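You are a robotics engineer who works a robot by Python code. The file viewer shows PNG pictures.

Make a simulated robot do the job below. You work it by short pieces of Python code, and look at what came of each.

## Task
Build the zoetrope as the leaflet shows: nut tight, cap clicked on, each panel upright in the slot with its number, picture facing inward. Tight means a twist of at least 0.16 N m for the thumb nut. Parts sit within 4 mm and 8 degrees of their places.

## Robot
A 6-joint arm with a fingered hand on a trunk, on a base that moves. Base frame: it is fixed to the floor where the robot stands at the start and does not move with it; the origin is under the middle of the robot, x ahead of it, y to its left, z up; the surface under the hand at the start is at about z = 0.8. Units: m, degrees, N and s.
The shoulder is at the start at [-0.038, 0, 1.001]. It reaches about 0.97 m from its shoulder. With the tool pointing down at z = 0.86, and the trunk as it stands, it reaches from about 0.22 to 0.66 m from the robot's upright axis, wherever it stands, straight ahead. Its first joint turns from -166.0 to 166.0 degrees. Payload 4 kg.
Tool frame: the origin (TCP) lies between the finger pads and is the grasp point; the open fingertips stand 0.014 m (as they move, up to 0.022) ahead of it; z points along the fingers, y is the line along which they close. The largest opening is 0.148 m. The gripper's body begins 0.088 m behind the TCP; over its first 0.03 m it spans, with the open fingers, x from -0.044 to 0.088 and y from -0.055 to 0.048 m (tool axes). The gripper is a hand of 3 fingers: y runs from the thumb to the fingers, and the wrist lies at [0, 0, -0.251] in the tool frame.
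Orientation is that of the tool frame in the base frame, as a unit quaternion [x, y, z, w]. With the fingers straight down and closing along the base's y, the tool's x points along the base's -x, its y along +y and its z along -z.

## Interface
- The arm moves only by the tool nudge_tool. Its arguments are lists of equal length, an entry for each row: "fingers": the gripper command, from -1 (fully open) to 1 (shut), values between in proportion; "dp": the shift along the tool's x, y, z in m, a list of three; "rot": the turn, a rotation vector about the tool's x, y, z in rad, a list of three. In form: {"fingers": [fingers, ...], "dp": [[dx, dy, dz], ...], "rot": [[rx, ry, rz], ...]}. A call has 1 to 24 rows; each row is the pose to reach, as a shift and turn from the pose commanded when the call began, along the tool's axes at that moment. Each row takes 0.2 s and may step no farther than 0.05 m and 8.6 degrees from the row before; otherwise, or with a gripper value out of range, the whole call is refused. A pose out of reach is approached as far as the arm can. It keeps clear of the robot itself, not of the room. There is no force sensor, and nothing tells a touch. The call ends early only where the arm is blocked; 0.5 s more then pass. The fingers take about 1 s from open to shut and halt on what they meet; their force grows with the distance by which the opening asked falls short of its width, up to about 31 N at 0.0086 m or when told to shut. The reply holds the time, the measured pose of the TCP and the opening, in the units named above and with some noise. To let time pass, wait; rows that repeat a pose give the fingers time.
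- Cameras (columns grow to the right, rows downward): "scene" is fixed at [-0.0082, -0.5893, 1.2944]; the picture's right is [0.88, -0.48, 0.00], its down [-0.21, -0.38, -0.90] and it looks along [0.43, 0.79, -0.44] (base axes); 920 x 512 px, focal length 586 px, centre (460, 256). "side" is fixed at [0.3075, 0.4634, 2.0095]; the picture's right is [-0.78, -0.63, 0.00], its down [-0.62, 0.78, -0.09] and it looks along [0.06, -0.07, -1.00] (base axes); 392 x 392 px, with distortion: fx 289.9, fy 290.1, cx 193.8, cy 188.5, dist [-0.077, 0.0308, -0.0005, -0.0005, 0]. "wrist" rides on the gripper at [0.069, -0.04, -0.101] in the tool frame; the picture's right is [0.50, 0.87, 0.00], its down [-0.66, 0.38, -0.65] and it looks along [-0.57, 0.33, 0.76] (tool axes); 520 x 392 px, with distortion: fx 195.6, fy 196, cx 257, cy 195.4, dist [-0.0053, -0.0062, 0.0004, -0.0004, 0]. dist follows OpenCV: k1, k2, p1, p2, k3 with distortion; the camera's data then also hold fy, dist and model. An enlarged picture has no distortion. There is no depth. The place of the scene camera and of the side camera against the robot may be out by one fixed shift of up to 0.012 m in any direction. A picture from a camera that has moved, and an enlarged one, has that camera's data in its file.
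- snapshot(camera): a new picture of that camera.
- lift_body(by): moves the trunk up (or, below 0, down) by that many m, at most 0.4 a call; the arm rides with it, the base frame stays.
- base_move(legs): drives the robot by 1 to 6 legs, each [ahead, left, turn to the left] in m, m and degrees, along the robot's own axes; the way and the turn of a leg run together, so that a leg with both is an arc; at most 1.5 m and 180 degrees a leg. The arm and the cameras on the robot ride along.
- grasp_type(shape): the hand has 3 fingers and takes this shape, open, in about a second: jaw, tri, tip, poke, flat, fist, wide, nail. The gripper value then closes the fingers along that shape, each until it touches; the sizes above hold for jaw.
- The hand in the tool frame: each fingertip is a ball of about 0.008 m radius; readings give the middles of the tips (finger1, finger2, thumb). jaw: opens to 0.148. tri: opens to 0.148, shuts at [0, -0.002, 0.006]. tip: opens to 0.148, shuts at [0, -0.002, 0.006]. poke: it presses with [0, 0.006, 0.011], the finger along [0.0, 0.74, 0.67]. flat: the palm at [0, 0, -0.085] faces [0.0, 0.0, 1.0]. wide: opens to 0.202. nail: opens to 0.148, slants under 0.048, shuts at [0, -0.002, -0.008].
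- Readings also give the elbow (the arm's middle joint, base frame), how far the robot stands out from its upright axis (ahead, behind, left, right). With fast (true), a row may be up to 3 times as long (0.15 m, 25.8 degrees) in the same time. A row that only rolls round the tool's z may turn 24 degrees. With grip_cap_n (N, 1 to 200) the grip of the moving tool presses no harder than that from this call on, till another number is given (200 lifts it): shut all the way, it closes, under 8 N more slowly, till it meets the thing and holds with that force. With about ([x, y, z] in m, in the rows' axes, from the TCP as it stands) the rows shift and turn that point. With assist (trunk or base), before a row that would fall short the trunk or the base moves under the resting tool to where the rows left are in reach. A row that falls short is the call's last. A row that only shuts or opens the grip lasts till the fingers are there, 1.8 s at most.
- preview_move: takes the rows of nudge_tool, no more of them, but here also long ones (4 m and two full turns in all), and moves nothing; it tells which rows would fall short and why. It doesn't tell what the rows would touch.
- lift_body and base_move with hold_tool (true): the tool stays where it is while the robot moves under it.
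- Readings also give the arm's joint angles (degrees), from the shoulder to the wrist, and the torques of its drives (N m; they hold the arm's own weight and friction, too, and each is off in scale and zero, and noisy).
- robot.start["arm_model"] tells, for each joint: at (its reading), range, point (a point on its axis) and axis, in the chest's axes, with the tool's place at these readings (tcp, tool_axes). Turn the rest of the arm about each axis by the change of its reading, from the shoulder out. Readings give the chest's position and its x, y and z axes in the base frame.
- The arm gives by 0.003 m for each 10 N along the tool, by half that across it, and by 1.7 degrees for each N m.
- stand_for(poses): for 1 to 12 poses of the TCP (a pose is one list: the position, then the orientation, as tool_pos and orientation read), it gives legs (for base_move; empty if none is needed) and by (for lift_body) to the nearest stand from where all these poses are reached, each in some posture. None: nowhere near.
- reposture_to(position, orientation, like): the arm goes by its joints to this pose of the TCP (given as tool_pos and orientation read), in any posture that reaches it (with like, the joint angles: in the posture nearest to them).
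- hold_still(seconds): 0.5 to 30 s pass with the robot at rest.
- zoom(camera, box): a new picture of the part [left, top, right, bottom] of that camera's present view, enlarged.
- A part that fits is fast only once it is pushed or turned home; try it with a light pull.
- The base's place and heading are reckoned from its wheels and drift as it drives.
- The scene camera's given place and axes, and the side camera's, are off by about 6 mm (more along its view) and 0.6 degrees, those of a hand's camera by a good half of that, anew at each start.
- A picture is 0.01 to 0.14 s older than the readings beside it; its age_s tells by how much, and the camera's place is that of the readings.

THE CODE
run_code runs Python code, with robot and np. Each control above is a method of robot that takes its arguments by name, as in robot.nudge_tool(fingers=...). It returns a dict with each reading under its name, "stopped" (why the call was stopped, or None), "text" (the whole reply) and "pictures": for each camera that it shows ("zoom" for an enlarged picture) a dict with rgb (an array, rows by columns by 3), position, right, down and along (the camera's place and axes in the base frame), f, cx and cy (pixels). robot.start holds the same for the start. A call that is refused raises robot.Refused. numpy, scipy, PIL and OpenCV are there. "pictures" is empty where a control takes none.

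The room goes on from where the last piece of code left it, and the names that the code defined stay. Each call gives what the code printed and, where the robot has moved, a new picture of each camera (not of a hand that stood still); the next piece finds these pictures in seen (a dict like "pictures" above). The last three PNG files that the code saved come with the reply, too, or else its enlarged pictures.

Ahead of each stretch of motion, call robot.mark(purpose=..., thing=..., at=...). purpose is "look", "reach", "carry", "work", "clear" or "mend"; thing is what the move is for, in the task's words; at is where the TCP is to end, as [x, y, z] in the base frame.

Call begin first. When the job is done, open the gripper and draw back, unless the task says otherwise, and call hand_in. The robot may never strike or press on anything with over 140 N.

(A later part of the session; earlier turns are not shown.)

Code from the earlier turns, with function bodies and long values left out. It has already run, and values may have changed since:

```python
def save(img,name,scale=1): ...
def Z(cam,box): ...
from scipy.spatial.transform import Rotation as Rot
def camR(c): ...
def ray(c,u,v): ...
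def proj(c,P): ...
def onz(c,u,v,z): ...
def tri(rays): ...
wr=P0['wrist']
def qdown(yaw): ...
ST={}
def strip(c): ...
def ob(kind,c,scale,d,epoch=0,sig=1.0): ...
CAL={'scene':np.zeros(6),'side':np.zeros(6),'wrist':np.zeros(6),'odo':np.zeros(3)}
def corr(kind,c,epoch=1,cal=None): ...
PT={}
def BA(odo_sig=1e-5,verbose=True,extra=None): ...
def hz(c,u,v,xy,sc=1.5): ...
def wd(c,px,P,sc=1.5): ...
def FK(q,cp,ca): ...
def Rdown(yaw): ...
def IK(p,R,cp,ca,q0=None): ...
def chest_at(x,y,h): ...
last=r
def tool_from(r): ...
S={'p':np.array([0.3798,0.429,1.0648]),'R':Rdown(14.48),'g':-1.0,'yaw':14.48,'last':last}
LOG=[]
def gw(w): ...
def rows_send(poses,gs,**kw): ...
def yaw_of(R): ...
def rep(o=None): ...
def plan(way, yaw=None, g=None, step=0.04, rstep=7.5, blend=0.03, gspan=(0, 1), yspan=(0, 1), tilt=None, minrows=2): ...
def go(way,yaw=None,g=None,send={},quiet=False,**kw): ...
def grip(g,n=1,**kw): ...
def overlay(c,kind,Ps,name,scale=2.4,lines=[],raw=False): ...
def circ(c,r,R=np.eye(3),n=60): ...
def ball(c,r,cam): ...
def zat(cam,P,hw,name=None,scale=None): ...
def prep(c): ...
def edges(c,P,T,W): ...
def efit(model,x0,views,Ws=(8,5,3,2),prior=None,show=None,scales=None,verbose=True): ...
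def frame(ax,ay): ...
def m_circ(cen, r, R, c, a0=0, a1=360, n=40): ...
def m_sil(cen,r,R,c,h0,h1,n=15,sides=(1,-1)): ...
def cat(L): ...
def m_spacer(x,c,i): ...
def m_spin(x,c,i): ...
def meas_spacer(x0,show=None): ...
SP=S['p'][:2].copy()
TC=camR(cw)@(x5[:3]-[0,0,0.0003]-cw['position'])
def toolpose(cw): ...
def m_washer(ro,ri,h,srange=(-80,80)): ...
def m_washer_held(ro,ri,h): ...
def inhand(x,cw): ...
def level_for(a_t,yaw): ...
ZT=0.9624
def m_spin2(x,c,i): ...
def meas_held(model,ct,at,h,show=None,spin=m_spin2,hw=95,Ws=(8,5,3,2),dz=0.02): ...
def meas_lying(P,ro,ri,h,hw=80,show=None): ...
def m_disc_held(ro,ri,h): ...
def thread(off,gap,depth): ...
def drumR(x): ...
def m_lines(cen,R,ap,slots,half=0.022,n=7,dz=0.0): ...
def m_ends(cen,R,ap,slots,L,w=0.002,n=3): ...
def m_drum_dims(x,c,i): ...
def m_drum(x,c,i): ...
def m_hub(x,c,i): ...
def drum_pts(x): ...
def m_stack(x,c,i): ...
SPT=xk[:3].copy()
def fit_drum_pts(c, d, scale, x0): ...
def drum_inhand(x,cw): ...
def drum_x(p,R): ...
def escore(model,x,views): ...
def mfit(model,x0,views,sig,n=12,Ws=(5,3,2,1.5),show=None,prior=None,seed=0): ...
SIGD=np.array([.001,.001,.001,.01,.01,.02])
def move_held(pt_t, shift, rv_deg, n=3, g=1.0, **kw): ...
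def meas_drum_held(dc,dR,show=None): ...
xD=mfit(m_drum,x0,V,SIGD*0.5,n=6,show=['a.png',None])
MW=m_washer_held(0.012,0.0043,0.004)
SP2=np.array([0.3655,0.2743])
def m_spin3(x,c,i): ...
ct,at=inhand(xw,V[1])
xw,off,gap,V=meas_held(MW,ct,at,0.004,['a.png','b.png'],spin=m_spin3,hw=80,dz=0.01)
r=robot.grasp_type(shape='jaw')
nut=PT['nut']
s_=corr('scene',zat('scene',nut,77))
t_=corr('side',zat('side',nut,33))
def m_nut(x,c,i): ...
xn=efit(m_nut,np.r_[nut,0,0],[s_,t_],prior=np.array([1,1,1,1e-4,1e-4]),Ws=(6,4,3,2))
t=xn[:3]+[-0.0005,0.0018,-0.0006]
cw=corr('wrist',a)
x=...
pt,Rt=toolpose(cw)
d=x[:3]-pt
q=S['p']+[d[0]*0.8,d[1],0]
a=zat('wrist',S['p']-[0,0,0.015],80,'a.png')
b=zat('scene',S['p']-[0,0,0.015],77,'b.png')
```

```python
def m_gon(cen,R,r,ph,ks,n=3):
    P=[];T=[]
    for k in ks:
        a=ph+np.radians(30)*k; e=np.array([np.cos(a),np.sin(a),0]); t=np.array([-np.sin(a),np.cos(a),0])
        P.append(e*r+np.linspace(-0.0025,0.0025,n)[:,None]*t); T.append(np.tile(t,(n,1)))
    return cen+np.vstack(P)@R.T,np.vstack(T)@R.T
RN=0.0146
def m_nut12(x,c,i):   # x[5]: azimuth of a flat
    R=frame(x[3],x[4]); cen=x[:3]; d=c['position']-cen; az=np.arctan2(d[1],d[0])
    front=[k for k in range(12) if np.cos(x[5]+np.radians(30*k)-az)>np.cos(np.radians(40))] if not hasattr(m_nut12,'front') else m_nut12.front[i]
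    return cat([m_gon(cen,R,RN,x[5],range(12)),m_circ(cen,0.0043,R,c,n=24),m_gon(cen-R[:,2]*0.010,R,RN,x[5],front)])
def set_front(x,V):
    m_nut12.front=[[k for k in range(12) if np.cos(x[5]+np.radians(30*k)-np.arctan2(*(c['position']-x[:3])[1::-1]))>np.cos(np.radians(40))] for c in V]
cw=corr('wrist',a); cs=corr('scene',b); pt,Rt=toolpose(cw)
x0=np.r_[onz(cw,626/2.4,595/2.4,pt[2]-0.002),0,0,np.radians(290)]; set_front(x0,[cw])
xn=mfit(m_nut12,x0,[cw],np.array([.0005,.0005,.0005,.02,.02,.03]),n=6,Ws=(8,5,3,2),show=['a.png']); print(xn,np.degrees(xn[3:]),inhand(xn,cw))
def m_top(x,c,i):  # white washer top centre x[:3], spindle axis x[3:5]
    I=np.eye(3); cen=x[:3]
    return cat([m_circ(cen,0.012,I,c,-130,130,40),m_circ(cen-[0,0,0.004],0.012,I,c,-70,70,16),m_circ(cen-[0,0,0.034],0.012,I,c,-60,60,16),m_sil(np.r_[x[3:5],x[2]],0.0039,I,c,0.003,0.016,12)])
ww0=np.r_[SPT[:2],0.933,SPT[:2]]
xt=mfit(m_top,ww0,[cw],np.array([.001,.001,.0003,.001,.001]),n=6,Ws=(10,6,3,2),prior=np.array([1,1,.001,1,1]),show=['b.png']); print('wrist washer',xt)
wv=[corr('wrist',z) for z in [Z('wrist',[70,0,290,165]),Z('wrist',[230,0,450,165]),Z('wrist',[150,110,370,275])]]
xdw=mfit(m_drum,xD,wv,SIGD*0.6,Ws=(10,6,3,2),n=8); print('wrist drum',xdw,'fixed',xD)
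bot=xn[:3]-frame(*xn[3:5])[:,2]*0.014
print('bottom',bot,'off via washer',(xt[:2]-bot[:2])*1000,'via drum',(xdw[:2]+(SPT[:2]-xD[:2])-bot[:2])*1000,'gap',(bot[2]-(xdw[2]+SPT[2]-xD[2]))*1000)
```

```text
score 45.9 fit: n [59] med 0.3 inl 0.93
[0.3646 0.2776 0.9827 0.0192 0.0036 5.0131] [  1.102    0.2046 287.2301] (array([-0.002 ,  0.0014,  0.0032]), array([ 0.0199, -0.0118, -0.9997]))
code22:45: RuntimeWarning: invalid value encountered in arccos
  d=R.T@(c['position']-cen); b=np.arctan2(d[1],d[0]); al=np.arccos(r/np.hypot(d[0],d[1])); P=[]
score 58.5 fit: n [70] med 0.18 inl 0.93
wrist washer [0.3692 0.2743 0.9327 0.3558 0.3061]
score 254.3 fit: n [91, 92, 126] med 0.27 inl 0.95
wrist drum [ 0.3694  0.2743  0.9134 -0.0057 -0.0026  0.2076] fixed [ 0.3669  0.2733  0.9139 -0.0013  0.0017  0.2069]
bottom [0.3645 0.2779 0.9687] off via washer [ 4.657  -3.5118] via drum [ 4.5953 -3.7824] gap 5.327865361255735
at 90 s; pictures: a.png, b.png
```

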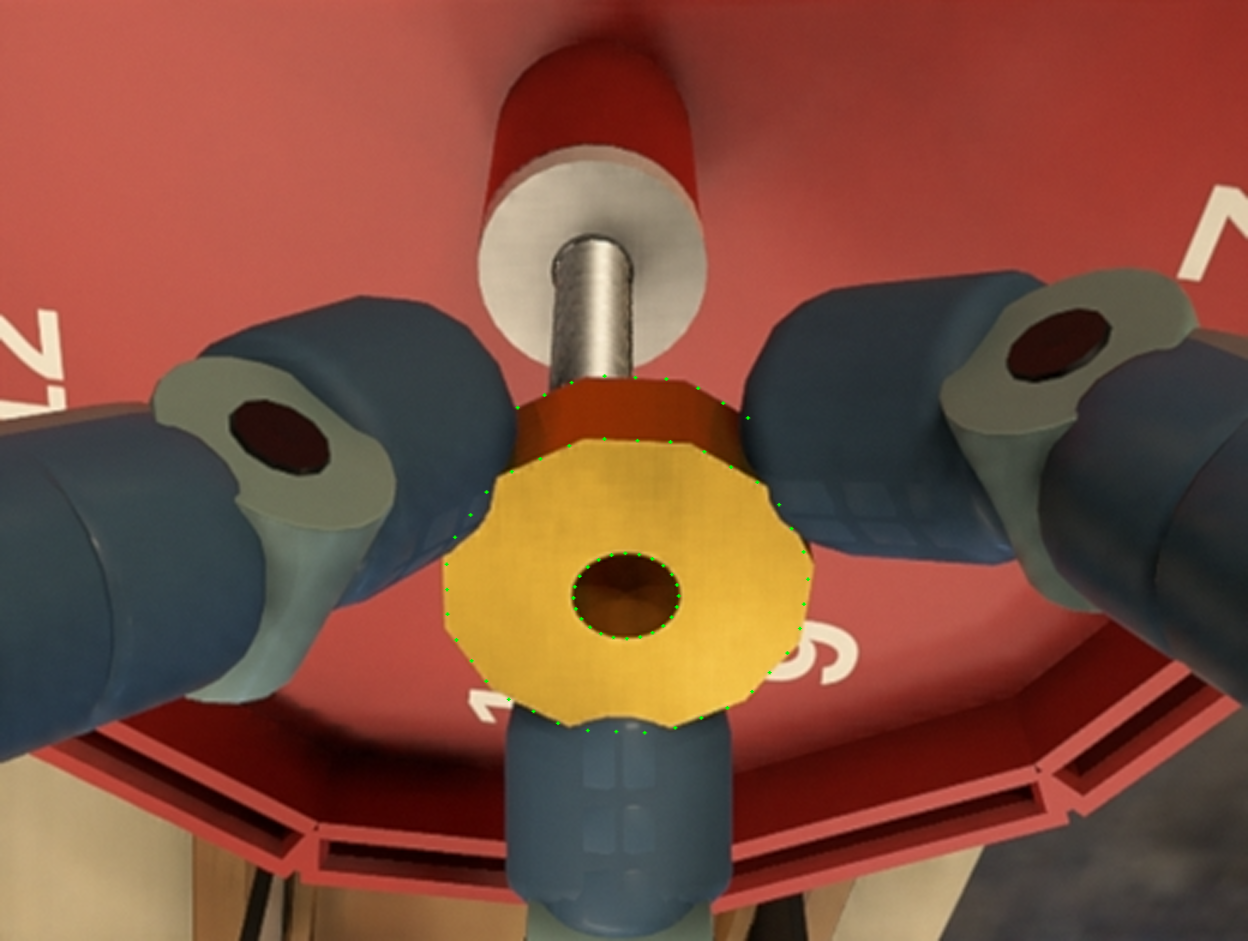

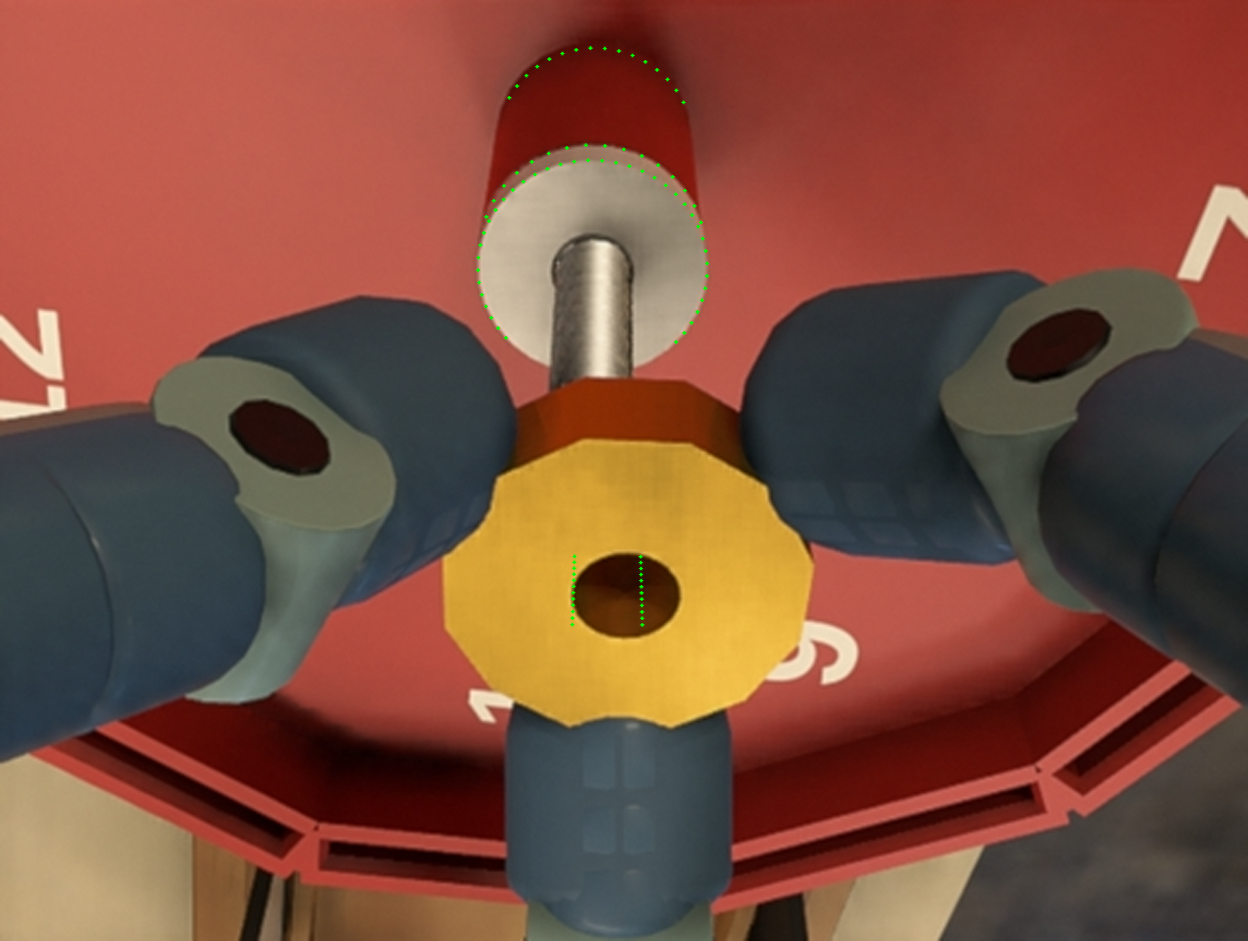

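```python
VS=[corr('scene',zat('scene',[0.3666,0.273,0.90],100)),corr('side',zat('side',[0.3666,0.273,0.915],42))]
ST['D_s'],ST['D_t']=zat('scene',[0.3666,0.273,0.90],100),zat('side',[0.3666,0.273,0.915],42)
xs_=efit(m_drum,xD,VS[:1],Ws=(2,1.5)); xt_=efit(m_drum,xD,VS[1:],Ws=(2,1.5),prior=np.array([1,1,.002,.003,.003,1]))
use=['hub','sl1','sl2','sl4','sl6','sl9','sl11']; ST['w8']=a; ST['s8']=b
ob('scene',ST['D_s'],1,{'D'+k:proj(VS[0],drum_pts(xs_)[k]) for k in use},sig=0.5); ob('side',ST['D_t'],1,{'D'+k:proj(VS[1],drum_pts(xt_)[k]) for k in use},sig=0.5)
ob('wrist',a,1,{'D'+k:proj(cw,drum_pts(xdw)[k]) for k in use},epoch=1,sig=2)
CAL_old={k:v.copy() for k,v in CAL.items()}; PT_old={k:v.copy() for k,v in PT.items()}
BA(odo_sig=0.015,verbose=False); print(CAL); print(CAL_old); print({k:((PT[k]-PT_old[k])*1000).round(1) for k in ['hub','sptop','spbot','nut','ww','p1a','p5a','rc3']})
RCT=Rot.from_matrix([camR(corr('wrist',ST[k]))@Rot.from_rotvec(e).as_matrix()@Rdown(y) for k,y,e in [('w3',-80.15,[0,-.001,0]),('w4',-80.15,[0,-.002,0]),('w5',-80.15,[0,-.002,0]),('w6',-99.5,[-.002,0,.006]),('w7',-95,[-.001,0,-.001]),('w8',80,[-.001,-.003,.008])]]).mean().as_matrix()
print('camera in tool',-RCT.T@TC)
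xk=efit(m_stack,np.r_[PT['sptop'],PT['sptop'][:2]],[corr('scene',ST['spS']),corr('side',ST['spT'])],Ws=(3,2,1.5)); SPT=xk[:3].copy(); print(SPT)
VS=[corr('scene',ST['D_s']),corr('side',ST['D_t'])]; xD=mfit(m_drum,xD+np.r_[PT['sptop']-PT_old['sptop'],0,0,0],VS,SIGD*0.3,n=4); print(xD)
wraw=[Z('wrist',[70,0,290,165]),Z('wrist',[230,0,450,165]),Z('wrist',[150,110,370,275])]
xdw=mfit(m_drum,xD,[corr('wrist',z) for z in wraw],SIGD*0.6,Ws=(10,6,3,2),n=6); print(xdw)
def lock(cw,xdw,xD):
    # shift/turn a wrist camera so that its drum fit lands on the drum seen by the fixed cameras
    Q=drumR(xD)@drumR(xdw).T; c=dict(cw); c['position']=xD[:3]+Q@(cw['position']-xdw[:3]); c['right'],c['down'],c['along']=camR(cw)@Q.T; return c
cw=lock(corr('wrist',a),xdw,xD); cs=corr('scene',b); RN=0.0145
x0=np.r_[tri([ray(cw,626/2.4,595/2.4),ray(cs,670.5/1.5,303/1.5)])[0],0,0,xn[5]]; print(x0); set_front(x0,[cw])
xn=efit(m_nut12,x0,[cw],Ws=(5,3,2)); print('wrist only',xn,inhand(xn,cw)); print('tri',inhand(x0,cw))
overlay(cs,'scene',[xn[:3],SPT],'a.png',1.5,lines=[circ(xn[:3],0.0043),circ(xn[:3],0.0149),circ(xn[:3]-[0,0,0.01],0.0149)],raw=True)
```

```text
fit: n [420] med 0.12 inl 0.99
fit: n [313] med 0.24 inl 0.97
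{'scene': array([ 0.001 , -0.0001,  0.0091,  0.017 , -0.0107, -0.0031]), 'side': array([ 0.0021,  0.0039,  0.0118, -0.0074, -0.001 , -0.0037]), 'wrist': array([ 0.0002,  0.0024,  0.0099, -0.0019,  0.0067, -0.0013]), 'odo': array([-0.0016, -0.0024, -0.0102])}
{'scene': array([ 0.0006,  0.0015,  0.0088,  0.0171, -0.0112, -0.0037]), 'side': array([ 0.0006, -0.0003,  0.0118, -0.0056,  0.0011, -0.0038]), 'wrist': array([-0.0014,  0.0026,  0.0092, -0.0036,  0.0038, -0.0019]), 'odo': array([-0.002 , -0.0013, -0.0117])}
{'hub': array([ 1.3, -0.2, -0.8]), 'sptop': array([ 0.7,  0.6, -0.5]), 'spbot': array([ 0.8,  0.5, -0.7]), 'nut': array([ 1.2,  0.3, -0.4]), 'ww': array([ 1. ,  0.8, -0.6]), 'p1a': array([ 0.2,  0.9, -0.5]), 'p5a': array([ 0.2,  1. , -0.5]), 'rc3': array([-0.1,  1.3, -1. ])}
camera in tool [ 0.0628 -0.0373 -0.0956]
fit: n [57, 51] med 0.16 inl 0.98
[0.3675 0.2742 0.9632]
score 592.9 fit: n [420, 312] med 0.27 inl 0.96
[ 0.3677  0.2742  0.9131 -0.      0.0006  0.2072]
score 256.1 fit: n [91, 94, 126] med 0.27 inl 0.95
[ 0.3682  0.2744  0.9128 -0.0032 -0.0045  0.2062]
[0.3638 0.275  0.9855 0.     0.     5.0131]
fit: n [64] med 0.33 inl 0.86
wrist only [0.3633 0.2766 0.9832 0.0251 0.0061 5.0093] (array([-0.0016,  0.0012,  0.0026]), array([ 0.0228, -0.0094, -0.9997]))
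tri (array([-0.0001,  0.0004,  0.0002]), array([-0.0008,  0.0008, -1.    ]))
at 90 s; pictures: a.png
```

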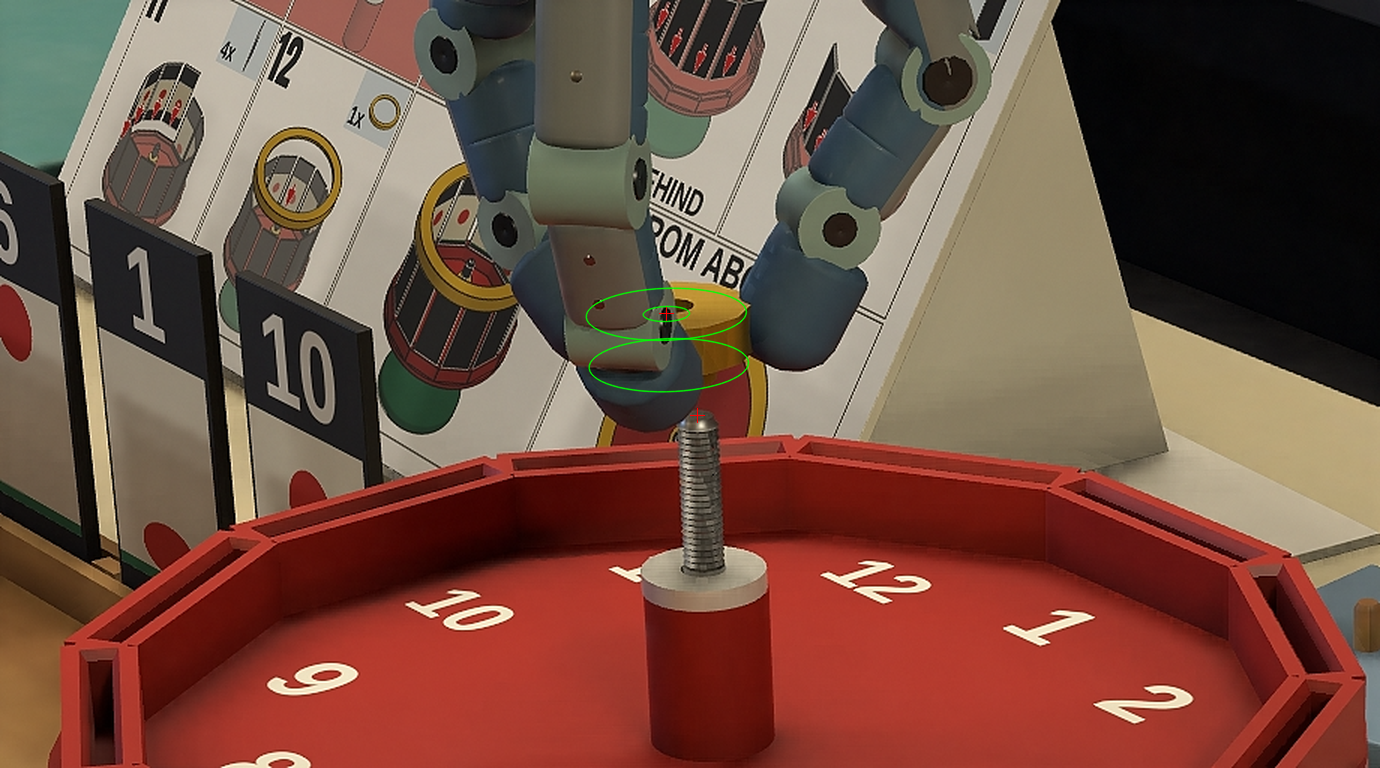

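```python
MOUNT=[]
def addmount(c,o):
    pf,Rf=tool_from(o); MOUNT.append((camR(c)@(np.array(o['tool_pos'])-c['position']),camR(c)@(pf-c['position'])))
byp={tuple(np.round(l[0],4)):l[2] for l in LOG}
for k,cmd in [('w3',0),('w4',2),('w5',3),('w6',8),('w7',23)]:
    o=LOG[cmd][2]; print(k,o['tool_pos'],ST[k]['position']); addmount(ST[k],o)
addmount(ST['w8'],S['last']); addmount(wr,robot.start); addmount(ST['w2_tray'],last)
M=np.array(MOUNT); print(M*1000); m=M.mean((0,1))
p=CAL['wrist']; TCtrue=Rot.from_rotvec(p[3:]).as_matrix()@(m-p[:3]); print('TC used',TC*1000,'from mount',TCtrue*1000,'diff in tool',RCT.T@(TCtrue-TC)*1000)
```

```text
w3 [0.6756, 0.2789, 0.906] [0.625  0.3396 1.0073]
w4 [0.6953, 0.2535, 0.8581] [0.6435 0.3132 0.9575]
w5 [0.3668, 0.2713, 1.0211] [0.3156 0.3321 1.1228]
w6 [0.6612, 0.3399, 0.845] [0.6334 0.4144 0.9472]
w7 [0.4404, -0.1317, 0.8588] [ 0.4072 -0.0589  0.9597]
[[[ -0.0824  -6.3959 128.3063]
  [ -0.4614  -7.1288 128.5105]]

 [[  1.3306  -5.1238 126.884 ]
  [  0.2709  -6.4725 127.0851]]

 [[  0.2928  -6.6751 128.9025]
  [ -0.0348  -6.9582 129.342 ]]

 [[ -0.3078  -6.9097 129.3042]
  [ -1.2031  -7.4788 129.1944]]

 [[ -0.5014  -5.6119 128.65  ]
  [ -0.1591  -5.7423 128.3171]]

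 [[  1.4607  -5.3198 128.8391]
  [  1.9731  -6.2679 129.5739]]

 [[ -1.1031  -6.8432 129.6707]
  [  0.9346  -6.3515 129.2947]]

 [[  1.2293  -6.5003 128.8079]
  [  0.4952  -5.7446 128.8691]]]
TC used [  1.7937  -6.9598 120.1462] from mount [  0.8546  -8.4921 118.8191] diff in tool [ 1.2973 -1.8188 -0.0117]
at 90 s; pictures: none, as the robot has not moved
```

```python
nut_t=np.array([-0.0001,0.0004,0.0002])
o=go([S['p']+[0.003,-0.0005,-0.004],S['p']+[0.003,-0.0005,-0.0063]],step=0.003,blend=0.001)
def wrist_locked(boxes=([70,0,290,165],[230,0,450,165],[150,110,370,275]),x0=None,n=4):
    wv=[corr('wrist',Z('wrist',bx)) for bx in boxes]
    return mfit(m_drum,xD if x0 is None else x0,wv,SIGD*0.5,Ws=(10,6,3,2),n=n)
def meas_nut(show=True):
    a=zat('wrist',S['p']-[0,0,0.01],80); b=zat('scene',S['p']-[0,0,0.015],77)
    xdw=wrist_locked(); cw=lock(corr('wrist',a),xdw,xD); cs=corr('scene',b); pt,Rt=toolpose(cw); p=pt+Rt@nut_t
    print('nut top by hand pose',p,'off',(SPT[:2]-p[:2])*1000,'gap',(p[2]-0.014-SPT[2])*1000)
    if show:
        ln=[circ(p,0.0043),circ(p,0.0147),circ(p-[0,0,0.01],0.0147)]
        overlay(cs,'scene',[SPT],'a.png',1.5,lines=ln,raw=True); overlay(cw,'wrist',[SPT],'b.png',2.4,lines=ln+[circ(np.r_[SPT[:2],0.9322],0.012)],raw=True)
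    return p,cw,cs
p,cw,cs=meas_nut()
```

```text
t 91.5 cmd [0.3685 0.2738 0.9781] err mm [-0.7 -0.6  0.5] rot err [ 0.06 -0.25  0.18] w 0.025 None
  q [10.7, -16.0, 0.0, 126.4, 2.5, 58.3, -167.5] tau [-0.69, -8.14, 0.1, -6.97, -0.11, -0.07, 0.02] chest [0.0187, 0.2343, 1.0058] tips [[0.0169, 0.0104, 0.005], [-0.0173, 0.0097, 0.0048], [0.0006, -0.0178, 0.0053]]
score 247.3 fit: n [82, 85, 131] med 0.27 inl 0.95
nut top by hand pose [0.3674 0.2736 0.9767] off [0.1171 0.5848] gap -0.5330878493223778
at 91 s; pictures: scene, wrist, side, a.png, b.png
```

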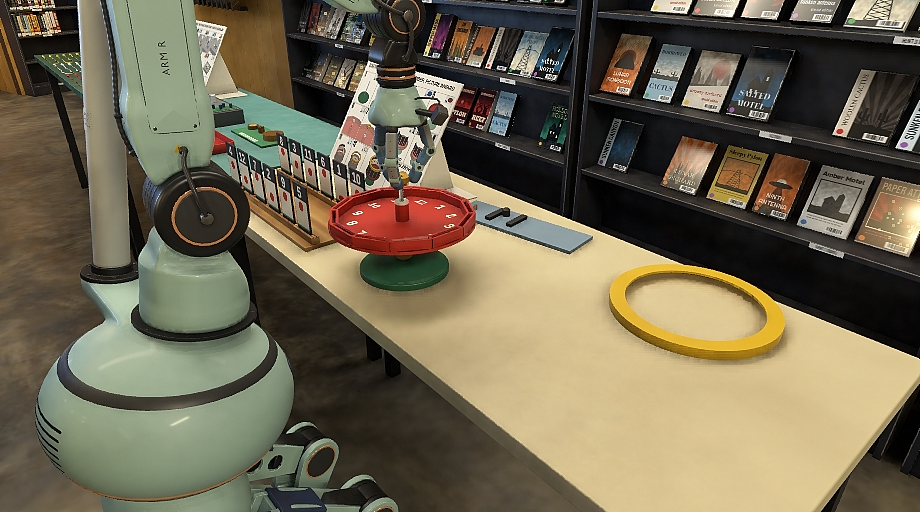

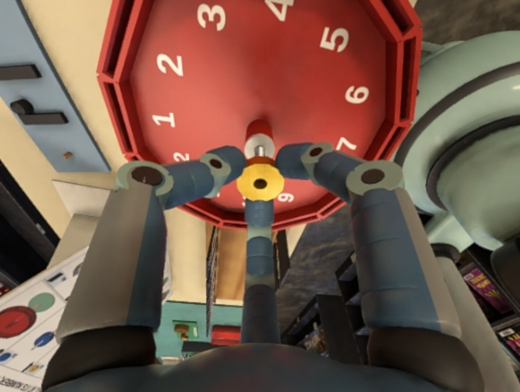

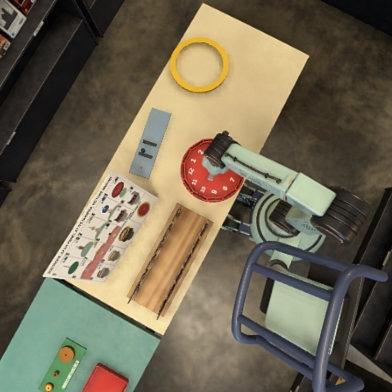

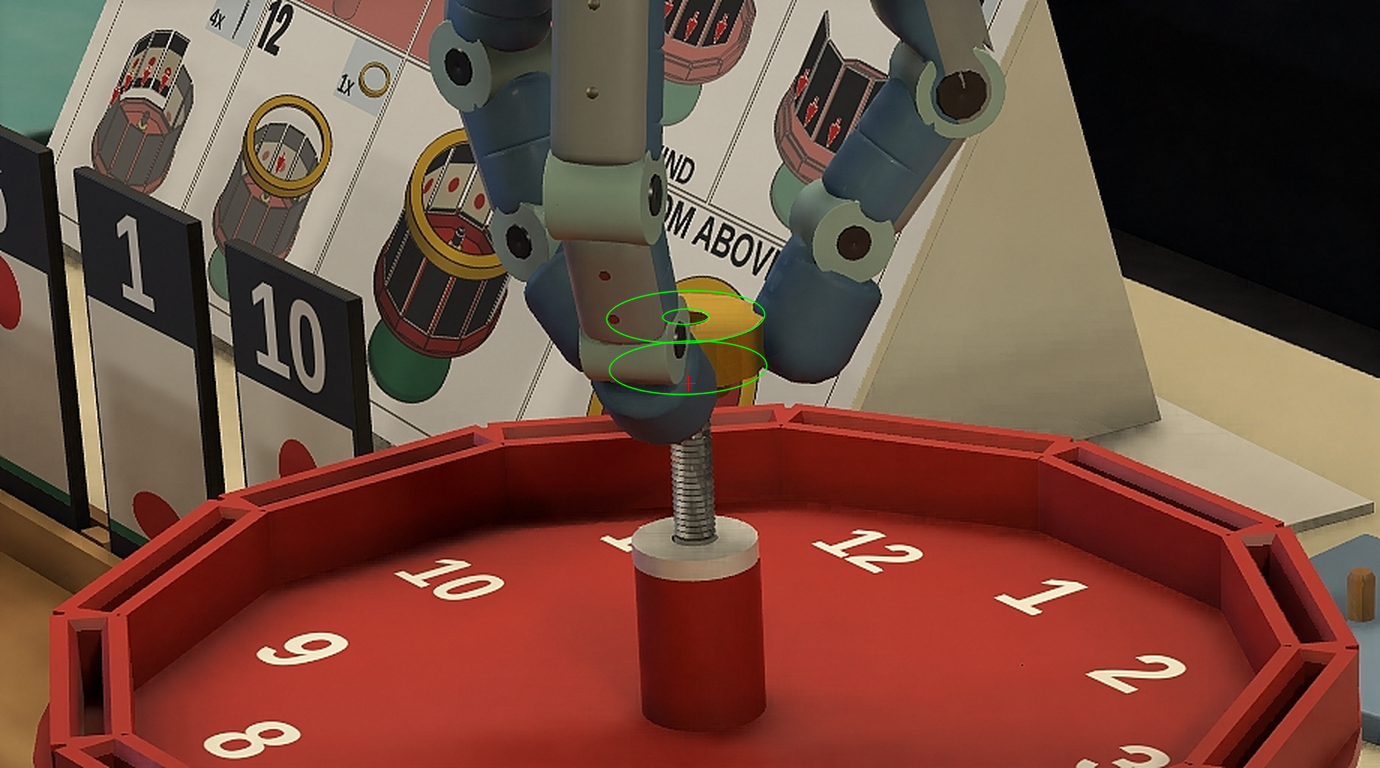

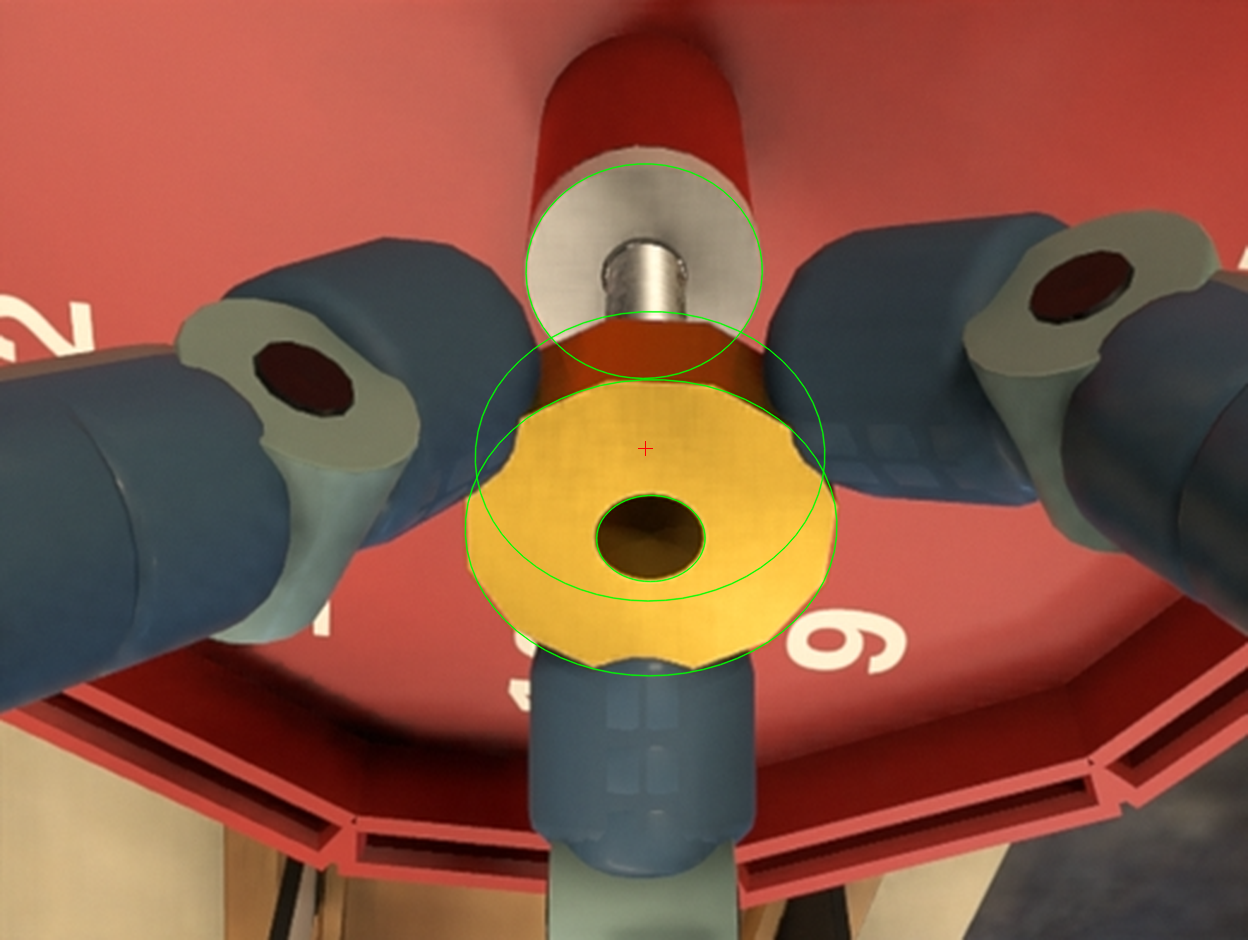

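```python
robot.mark(purpose='work',thing='thumb nut',at=[S['p'][0],S['p'][1],0.947])
o=go([S['p']+[0,0.0002,-0.004]],step=0.0015)
p,cw,cs=meas_nut()
```

```text
t 92.4 cmd [0.3685 0.274  0.9741] err mm [-1.  -1.6 -0.8] rot err [ 0.13 -0.34  0.18] w 0.0249 None
  q [10.7, -15.7, 0.0, 126.8, 2.5, 57.5, -167.6] tau [-0.45, -8.03, 0.0, -6.6, -0.07, -0.06, -0.02] chest [0.0186, 0.2343, 1.0058] tips [[0.0169, 0.0104, 0.005], [-0.0173, 0.0097, 0.0048], [-0.0001, -0.0185, 0.0061]]
score 252.4 fit: n [82, 85, 132] med 0.25 inl 0.96
nut top by hand pose [0.368  0.2735 0.9736] off [-0.4998  0.6605] gap -3.5917897433018764
at 92 s; pictures: scene, wrist, side, a.png, b.png
```

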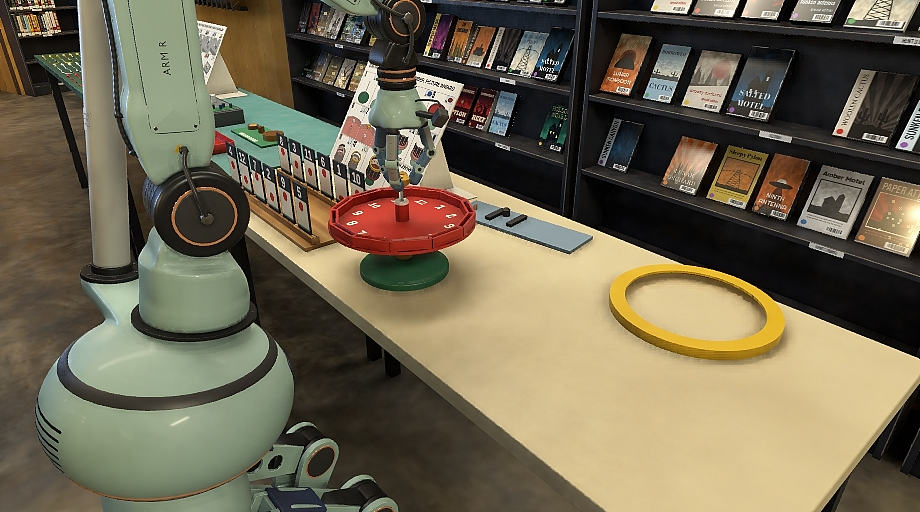

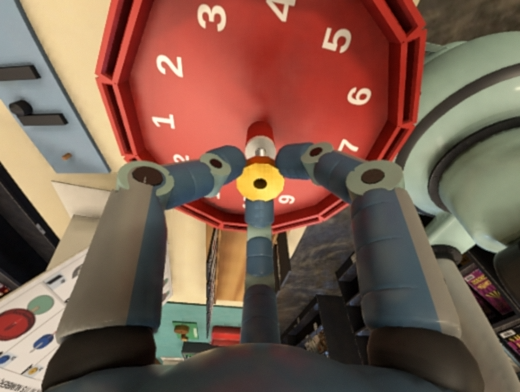

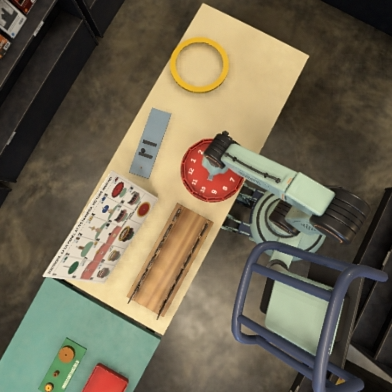

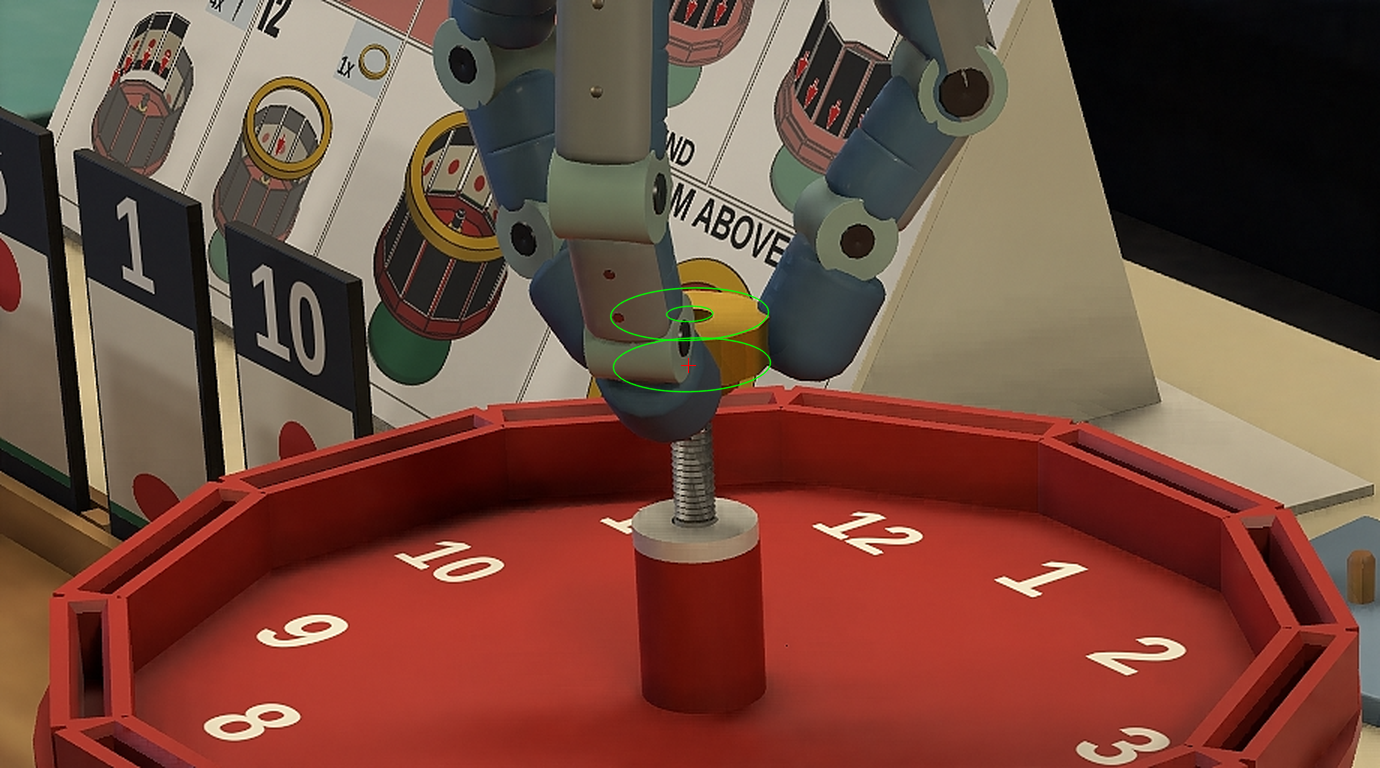

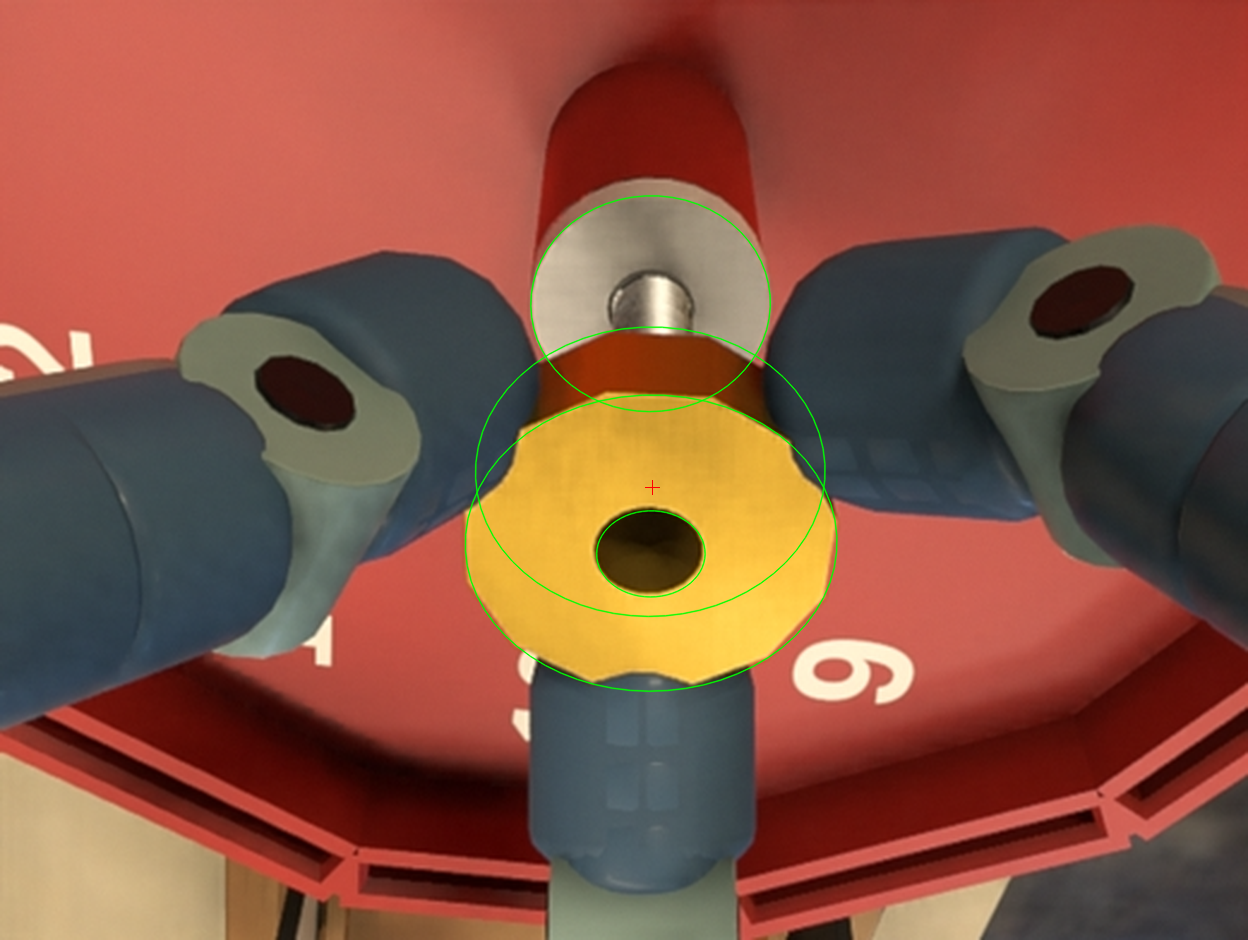

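```python
for i in range(6):
    o=go([S['p']+[-0.0003 if i==0 else 0,0,-0.0045]],step=0.0025)
    if o['joint torques'][3]>-5.5: break
p,cw,cs=meas_nut()
```

```text
t 93.4 cmd [0.3682 0.274  0.9696] err mm [-0.2  0.3 -0. ] rot err [ 0.13 -0.34  0.18] w 0.0249 None
  q [10.7, -15.5, 0.0, 127.4, 2.5, 56.7, -167.6] tau [-0.11, -7.21, -0.3, -6.04, -0.13, 0.03, -0.02] chest [0.0187, 0.2343, 1.0058] tips [[0.0169, 0.0104, 0.005], [-0.0173, 0.0097, 0.0048], [-0.0001, -0.0185, 0.0061]]
t 94.3 cmd [0.3682 0.274  0.9651] err mm [-0.7 -1.9  1.1] rot err [ 0.13 -0.34  0.18] w 0.0249 None
  q [10.6, -15.2, 0.0, 127.8, 2.5, 56.0, -167.6] tau [0.06, -7.89, 0.21, -6.61, -0.04, -0.05, 0.01] chest [0.0187, 0.2343, 1.0058] tips [[0.0169, 0.0104, 0.005], [-0.0173, 0.0097, 0.0048], [-0.0001, -0.0185, 0.0061]]
t 95.2 cmd [0.3682 0.274  0.9606] err mm [-1.1 -1.4  0.6] rot err [ 0.13 -0.34  0.18] w 0.0256 None
  q [10.6, -14.8, 0.0, 128.3, 2.5, 55.1, -167.6] tau [0.11, -7.62, -0.15, -6.7, -0.07, -0.02, -0.04] chest [0.0187, 0.2343, 1.0058] tips [[0.0169, 0.0104, 0.005], [-0.0166, 0.0118, 0.0045], [0.0002, -0.0177, 0.0052]]
t 96.0 cmd [0.3682 0.274  0.9561] err mm [ 0.2 -1.9 -1.5] rot err [ 0.06 -0.25  0.18] w 0.0256 None
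  q [10.5, -14.4, 0.0, 128.7, 2.5, 54.3, -167.6] tau [0.14, -8.17, -0.23, -6.33, -0.08, 0.01, -0.01] chest [0.0187, 0.2343, 1.0058] tips [[0.0169, 0.0104, 0.005], [-0.0166, 0.0118, 0.0045], [0.0002, -0.0177, 0.0052]]
t 96.9 cmd [0.3682 0.274  0.9516] err mm [-0.2 -1.1  1.7] rot err [ 0.05 -0.41  0.34] w 0.0253 None
  q [10.4, -14.2, 0.0, 129.1, 2.5, 53.7, -167.5] tau [-0.79, -6.58, -0.25, -4.37, 0.28, 0.48, 0.05] chest [0.0187, 0.2341, 1.0059] tips [[0.0169, 0.0104, 0.005], [-0.0169, 0.0096, 0.0052], [0.0002, -0.0177, 0.0052]]
score 230.5 fit: n [72, 73, 124] med 0.25 inl 0.97
nut top by hand pose [0.3673 0.2739 0.9526] off [0.1921 0.3006] gap -24.59085919879822
at 97 s; pictures: scene, wrist, side, a.png, b.png
```

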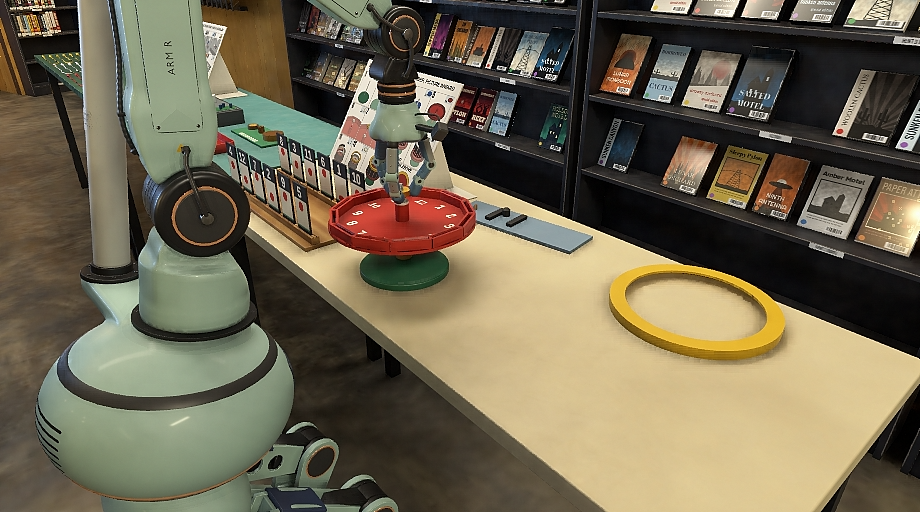

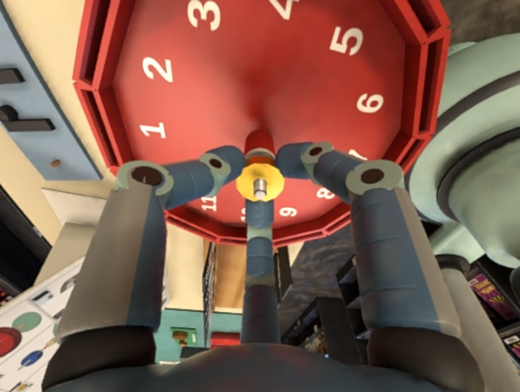

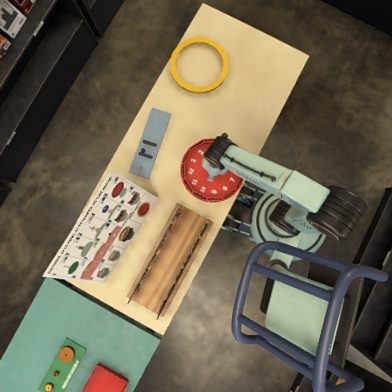

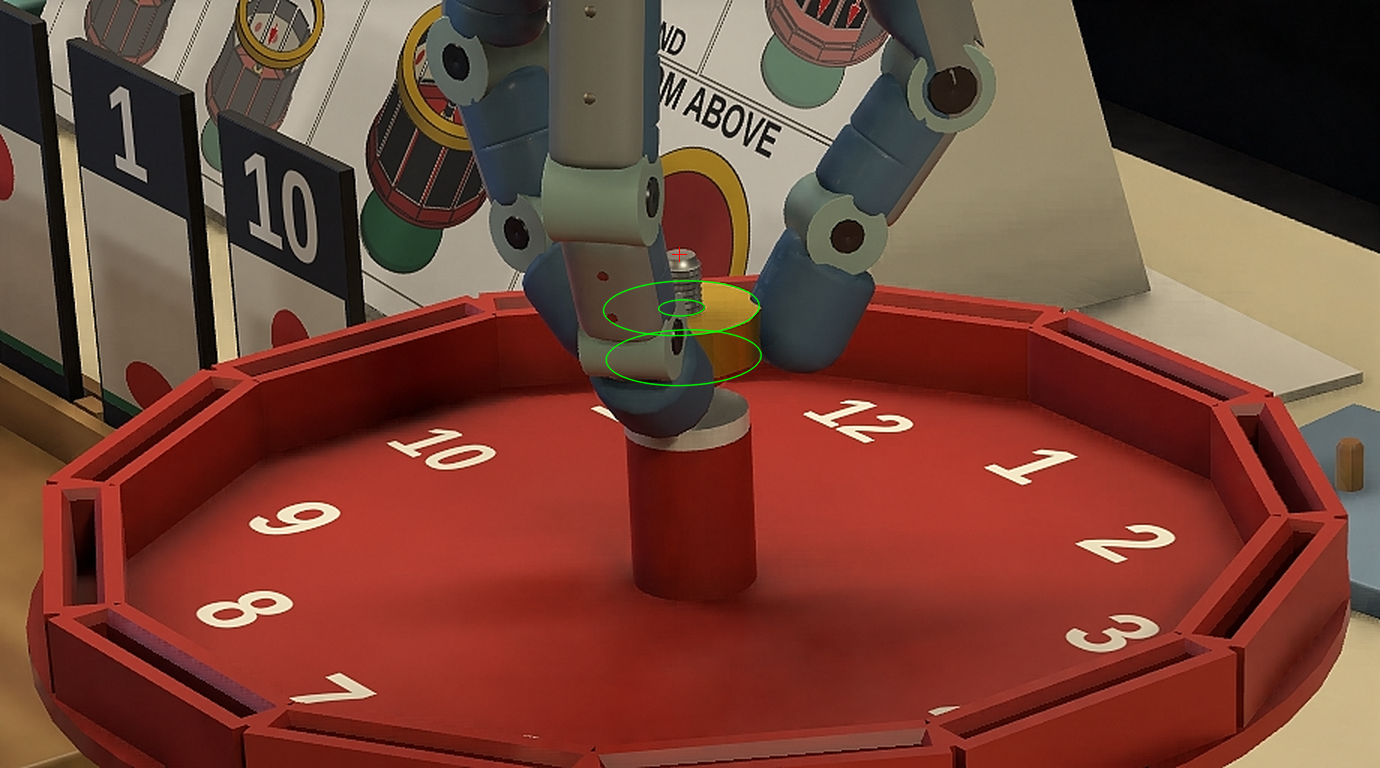

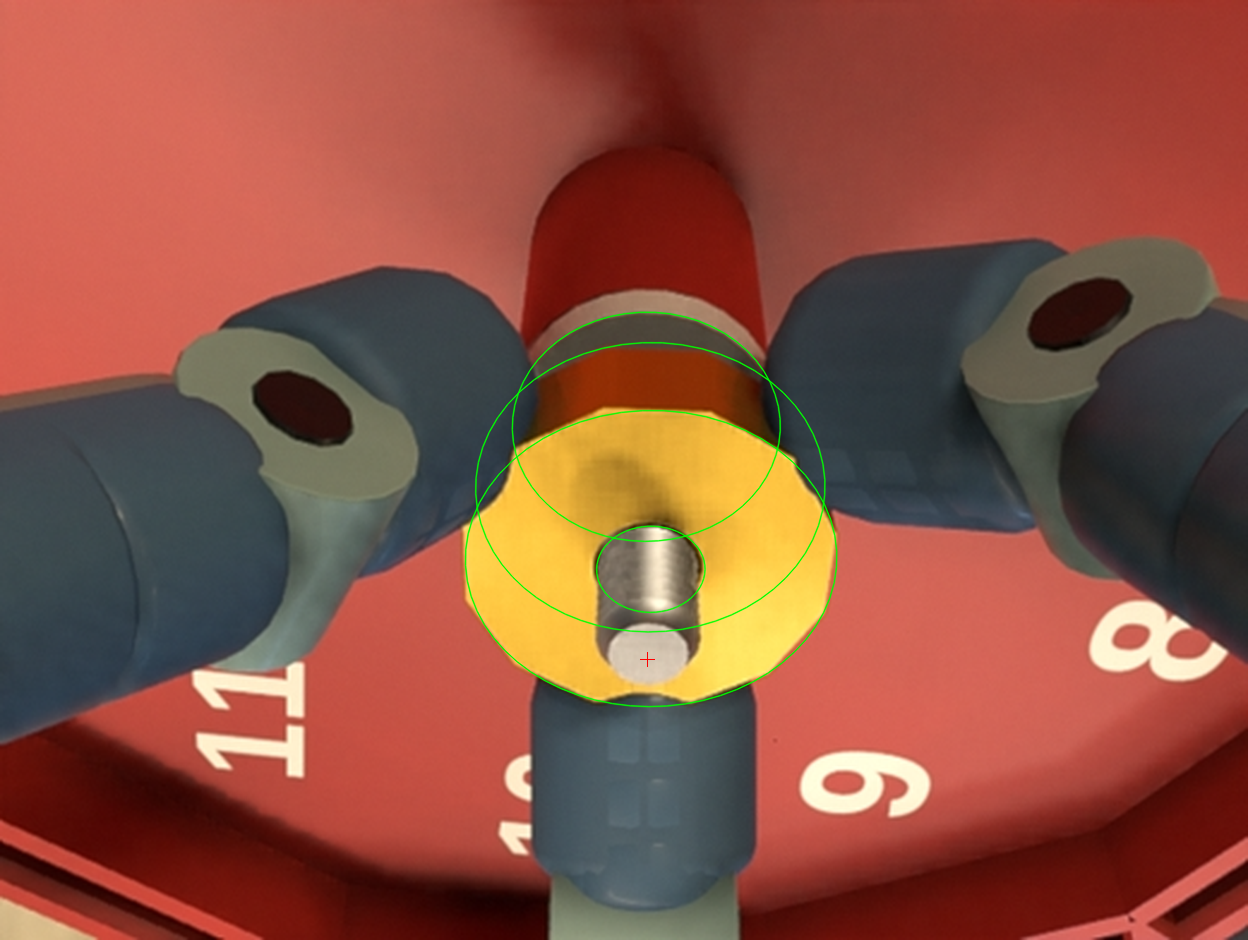

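```python
PIV=np.array([-0.0005,0.0012,0.0])
def turn(deg,dz,g=1.0,rate=20.,piv=None,**kw):
    # deg>0: clockwise seen from above; dz>0: down
    piv=PIV if piv is None else piv
    for rt in (rate,8.0):
        n=max(1,int(np.ceil(abs(deg)/rt))); fs=np.linspace(0,1,n+1)[1:]
        p0=S['p']+S['R']@piv; R0=S['R'].copy(); poses=[]
        for f in fs:
            R=Rot.from_euler('z',-deg*f,degrees=True).as_matrix()@R0; poses.append((p0+[0,0,-dz*f]-R@piv,R))
        try:
            o=rows_send_roll(poses,[g]*n,deg*fs,**kw); break
        except robot.Refused as e: print('refused',e)
    S['yaw']-=deg; rep(o); return o
def rows_send_roll(poses,gs,angs,**kw):
    a0=0
    for i in range(0,len(poses),24):
        ch=poses[i:i+24]; p0,R0=S['p'],S['R']; dp=[(R0.T@(p-p0)).tolist() for p,R in ch]
        ax=R0.T@np.array([0,0,-1.]); ro=[(ax*np.radians(a-a0)).tolist() for a in angs[i:i+24]]
        out=robot.nudge_tool(fingers=[float(g) for g in gs[i:i+24]],dp=dp,rot=ro,**kw); a0=angs[i:i+24][-1]
        S['p'],S['R']=ch[-1][0].copy(),ch[-1][1].copy(); S['g']=gs[-1]; S['last']=out
        LOG.append((S['p'].copy(),S['R'].copy(),{k:v for k,v in out.items() if k!='pictures'},{}))
        if out['stopped']: print('STOPPED',out['stopped']); break
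    return out
o=turn(130,0.001)
b=zat('scene',[0.3675,0.274,0.94],77,'a.png'); a=zat('wrist',S['p']-[0,0,0.01],80,'b.png')
```

```text
t 98.6 cmd [0.3659 0.2743 0.9506] err mm [-0.8 -1.4  2.5] rot err [ 0.21 -0.1   0.2 ] w 0.0249 None
  q [10.5, -14.4, 0.0, 129.3, 2.8, 53.9, -37.8] tau [-0.15, -6.1, 0.01, -4.76, 0.3, 0.28, 0.0] chest [0.0186, 0.2342, 1.0058] tips [[0.0169, 0.0104, 0.005], [-0.0181, 0.0114, 0.0047], [0.0002, -0.0177, 0.0052]]
at 99 s; pictures: scene, wrist, side, a.png, b.png
```

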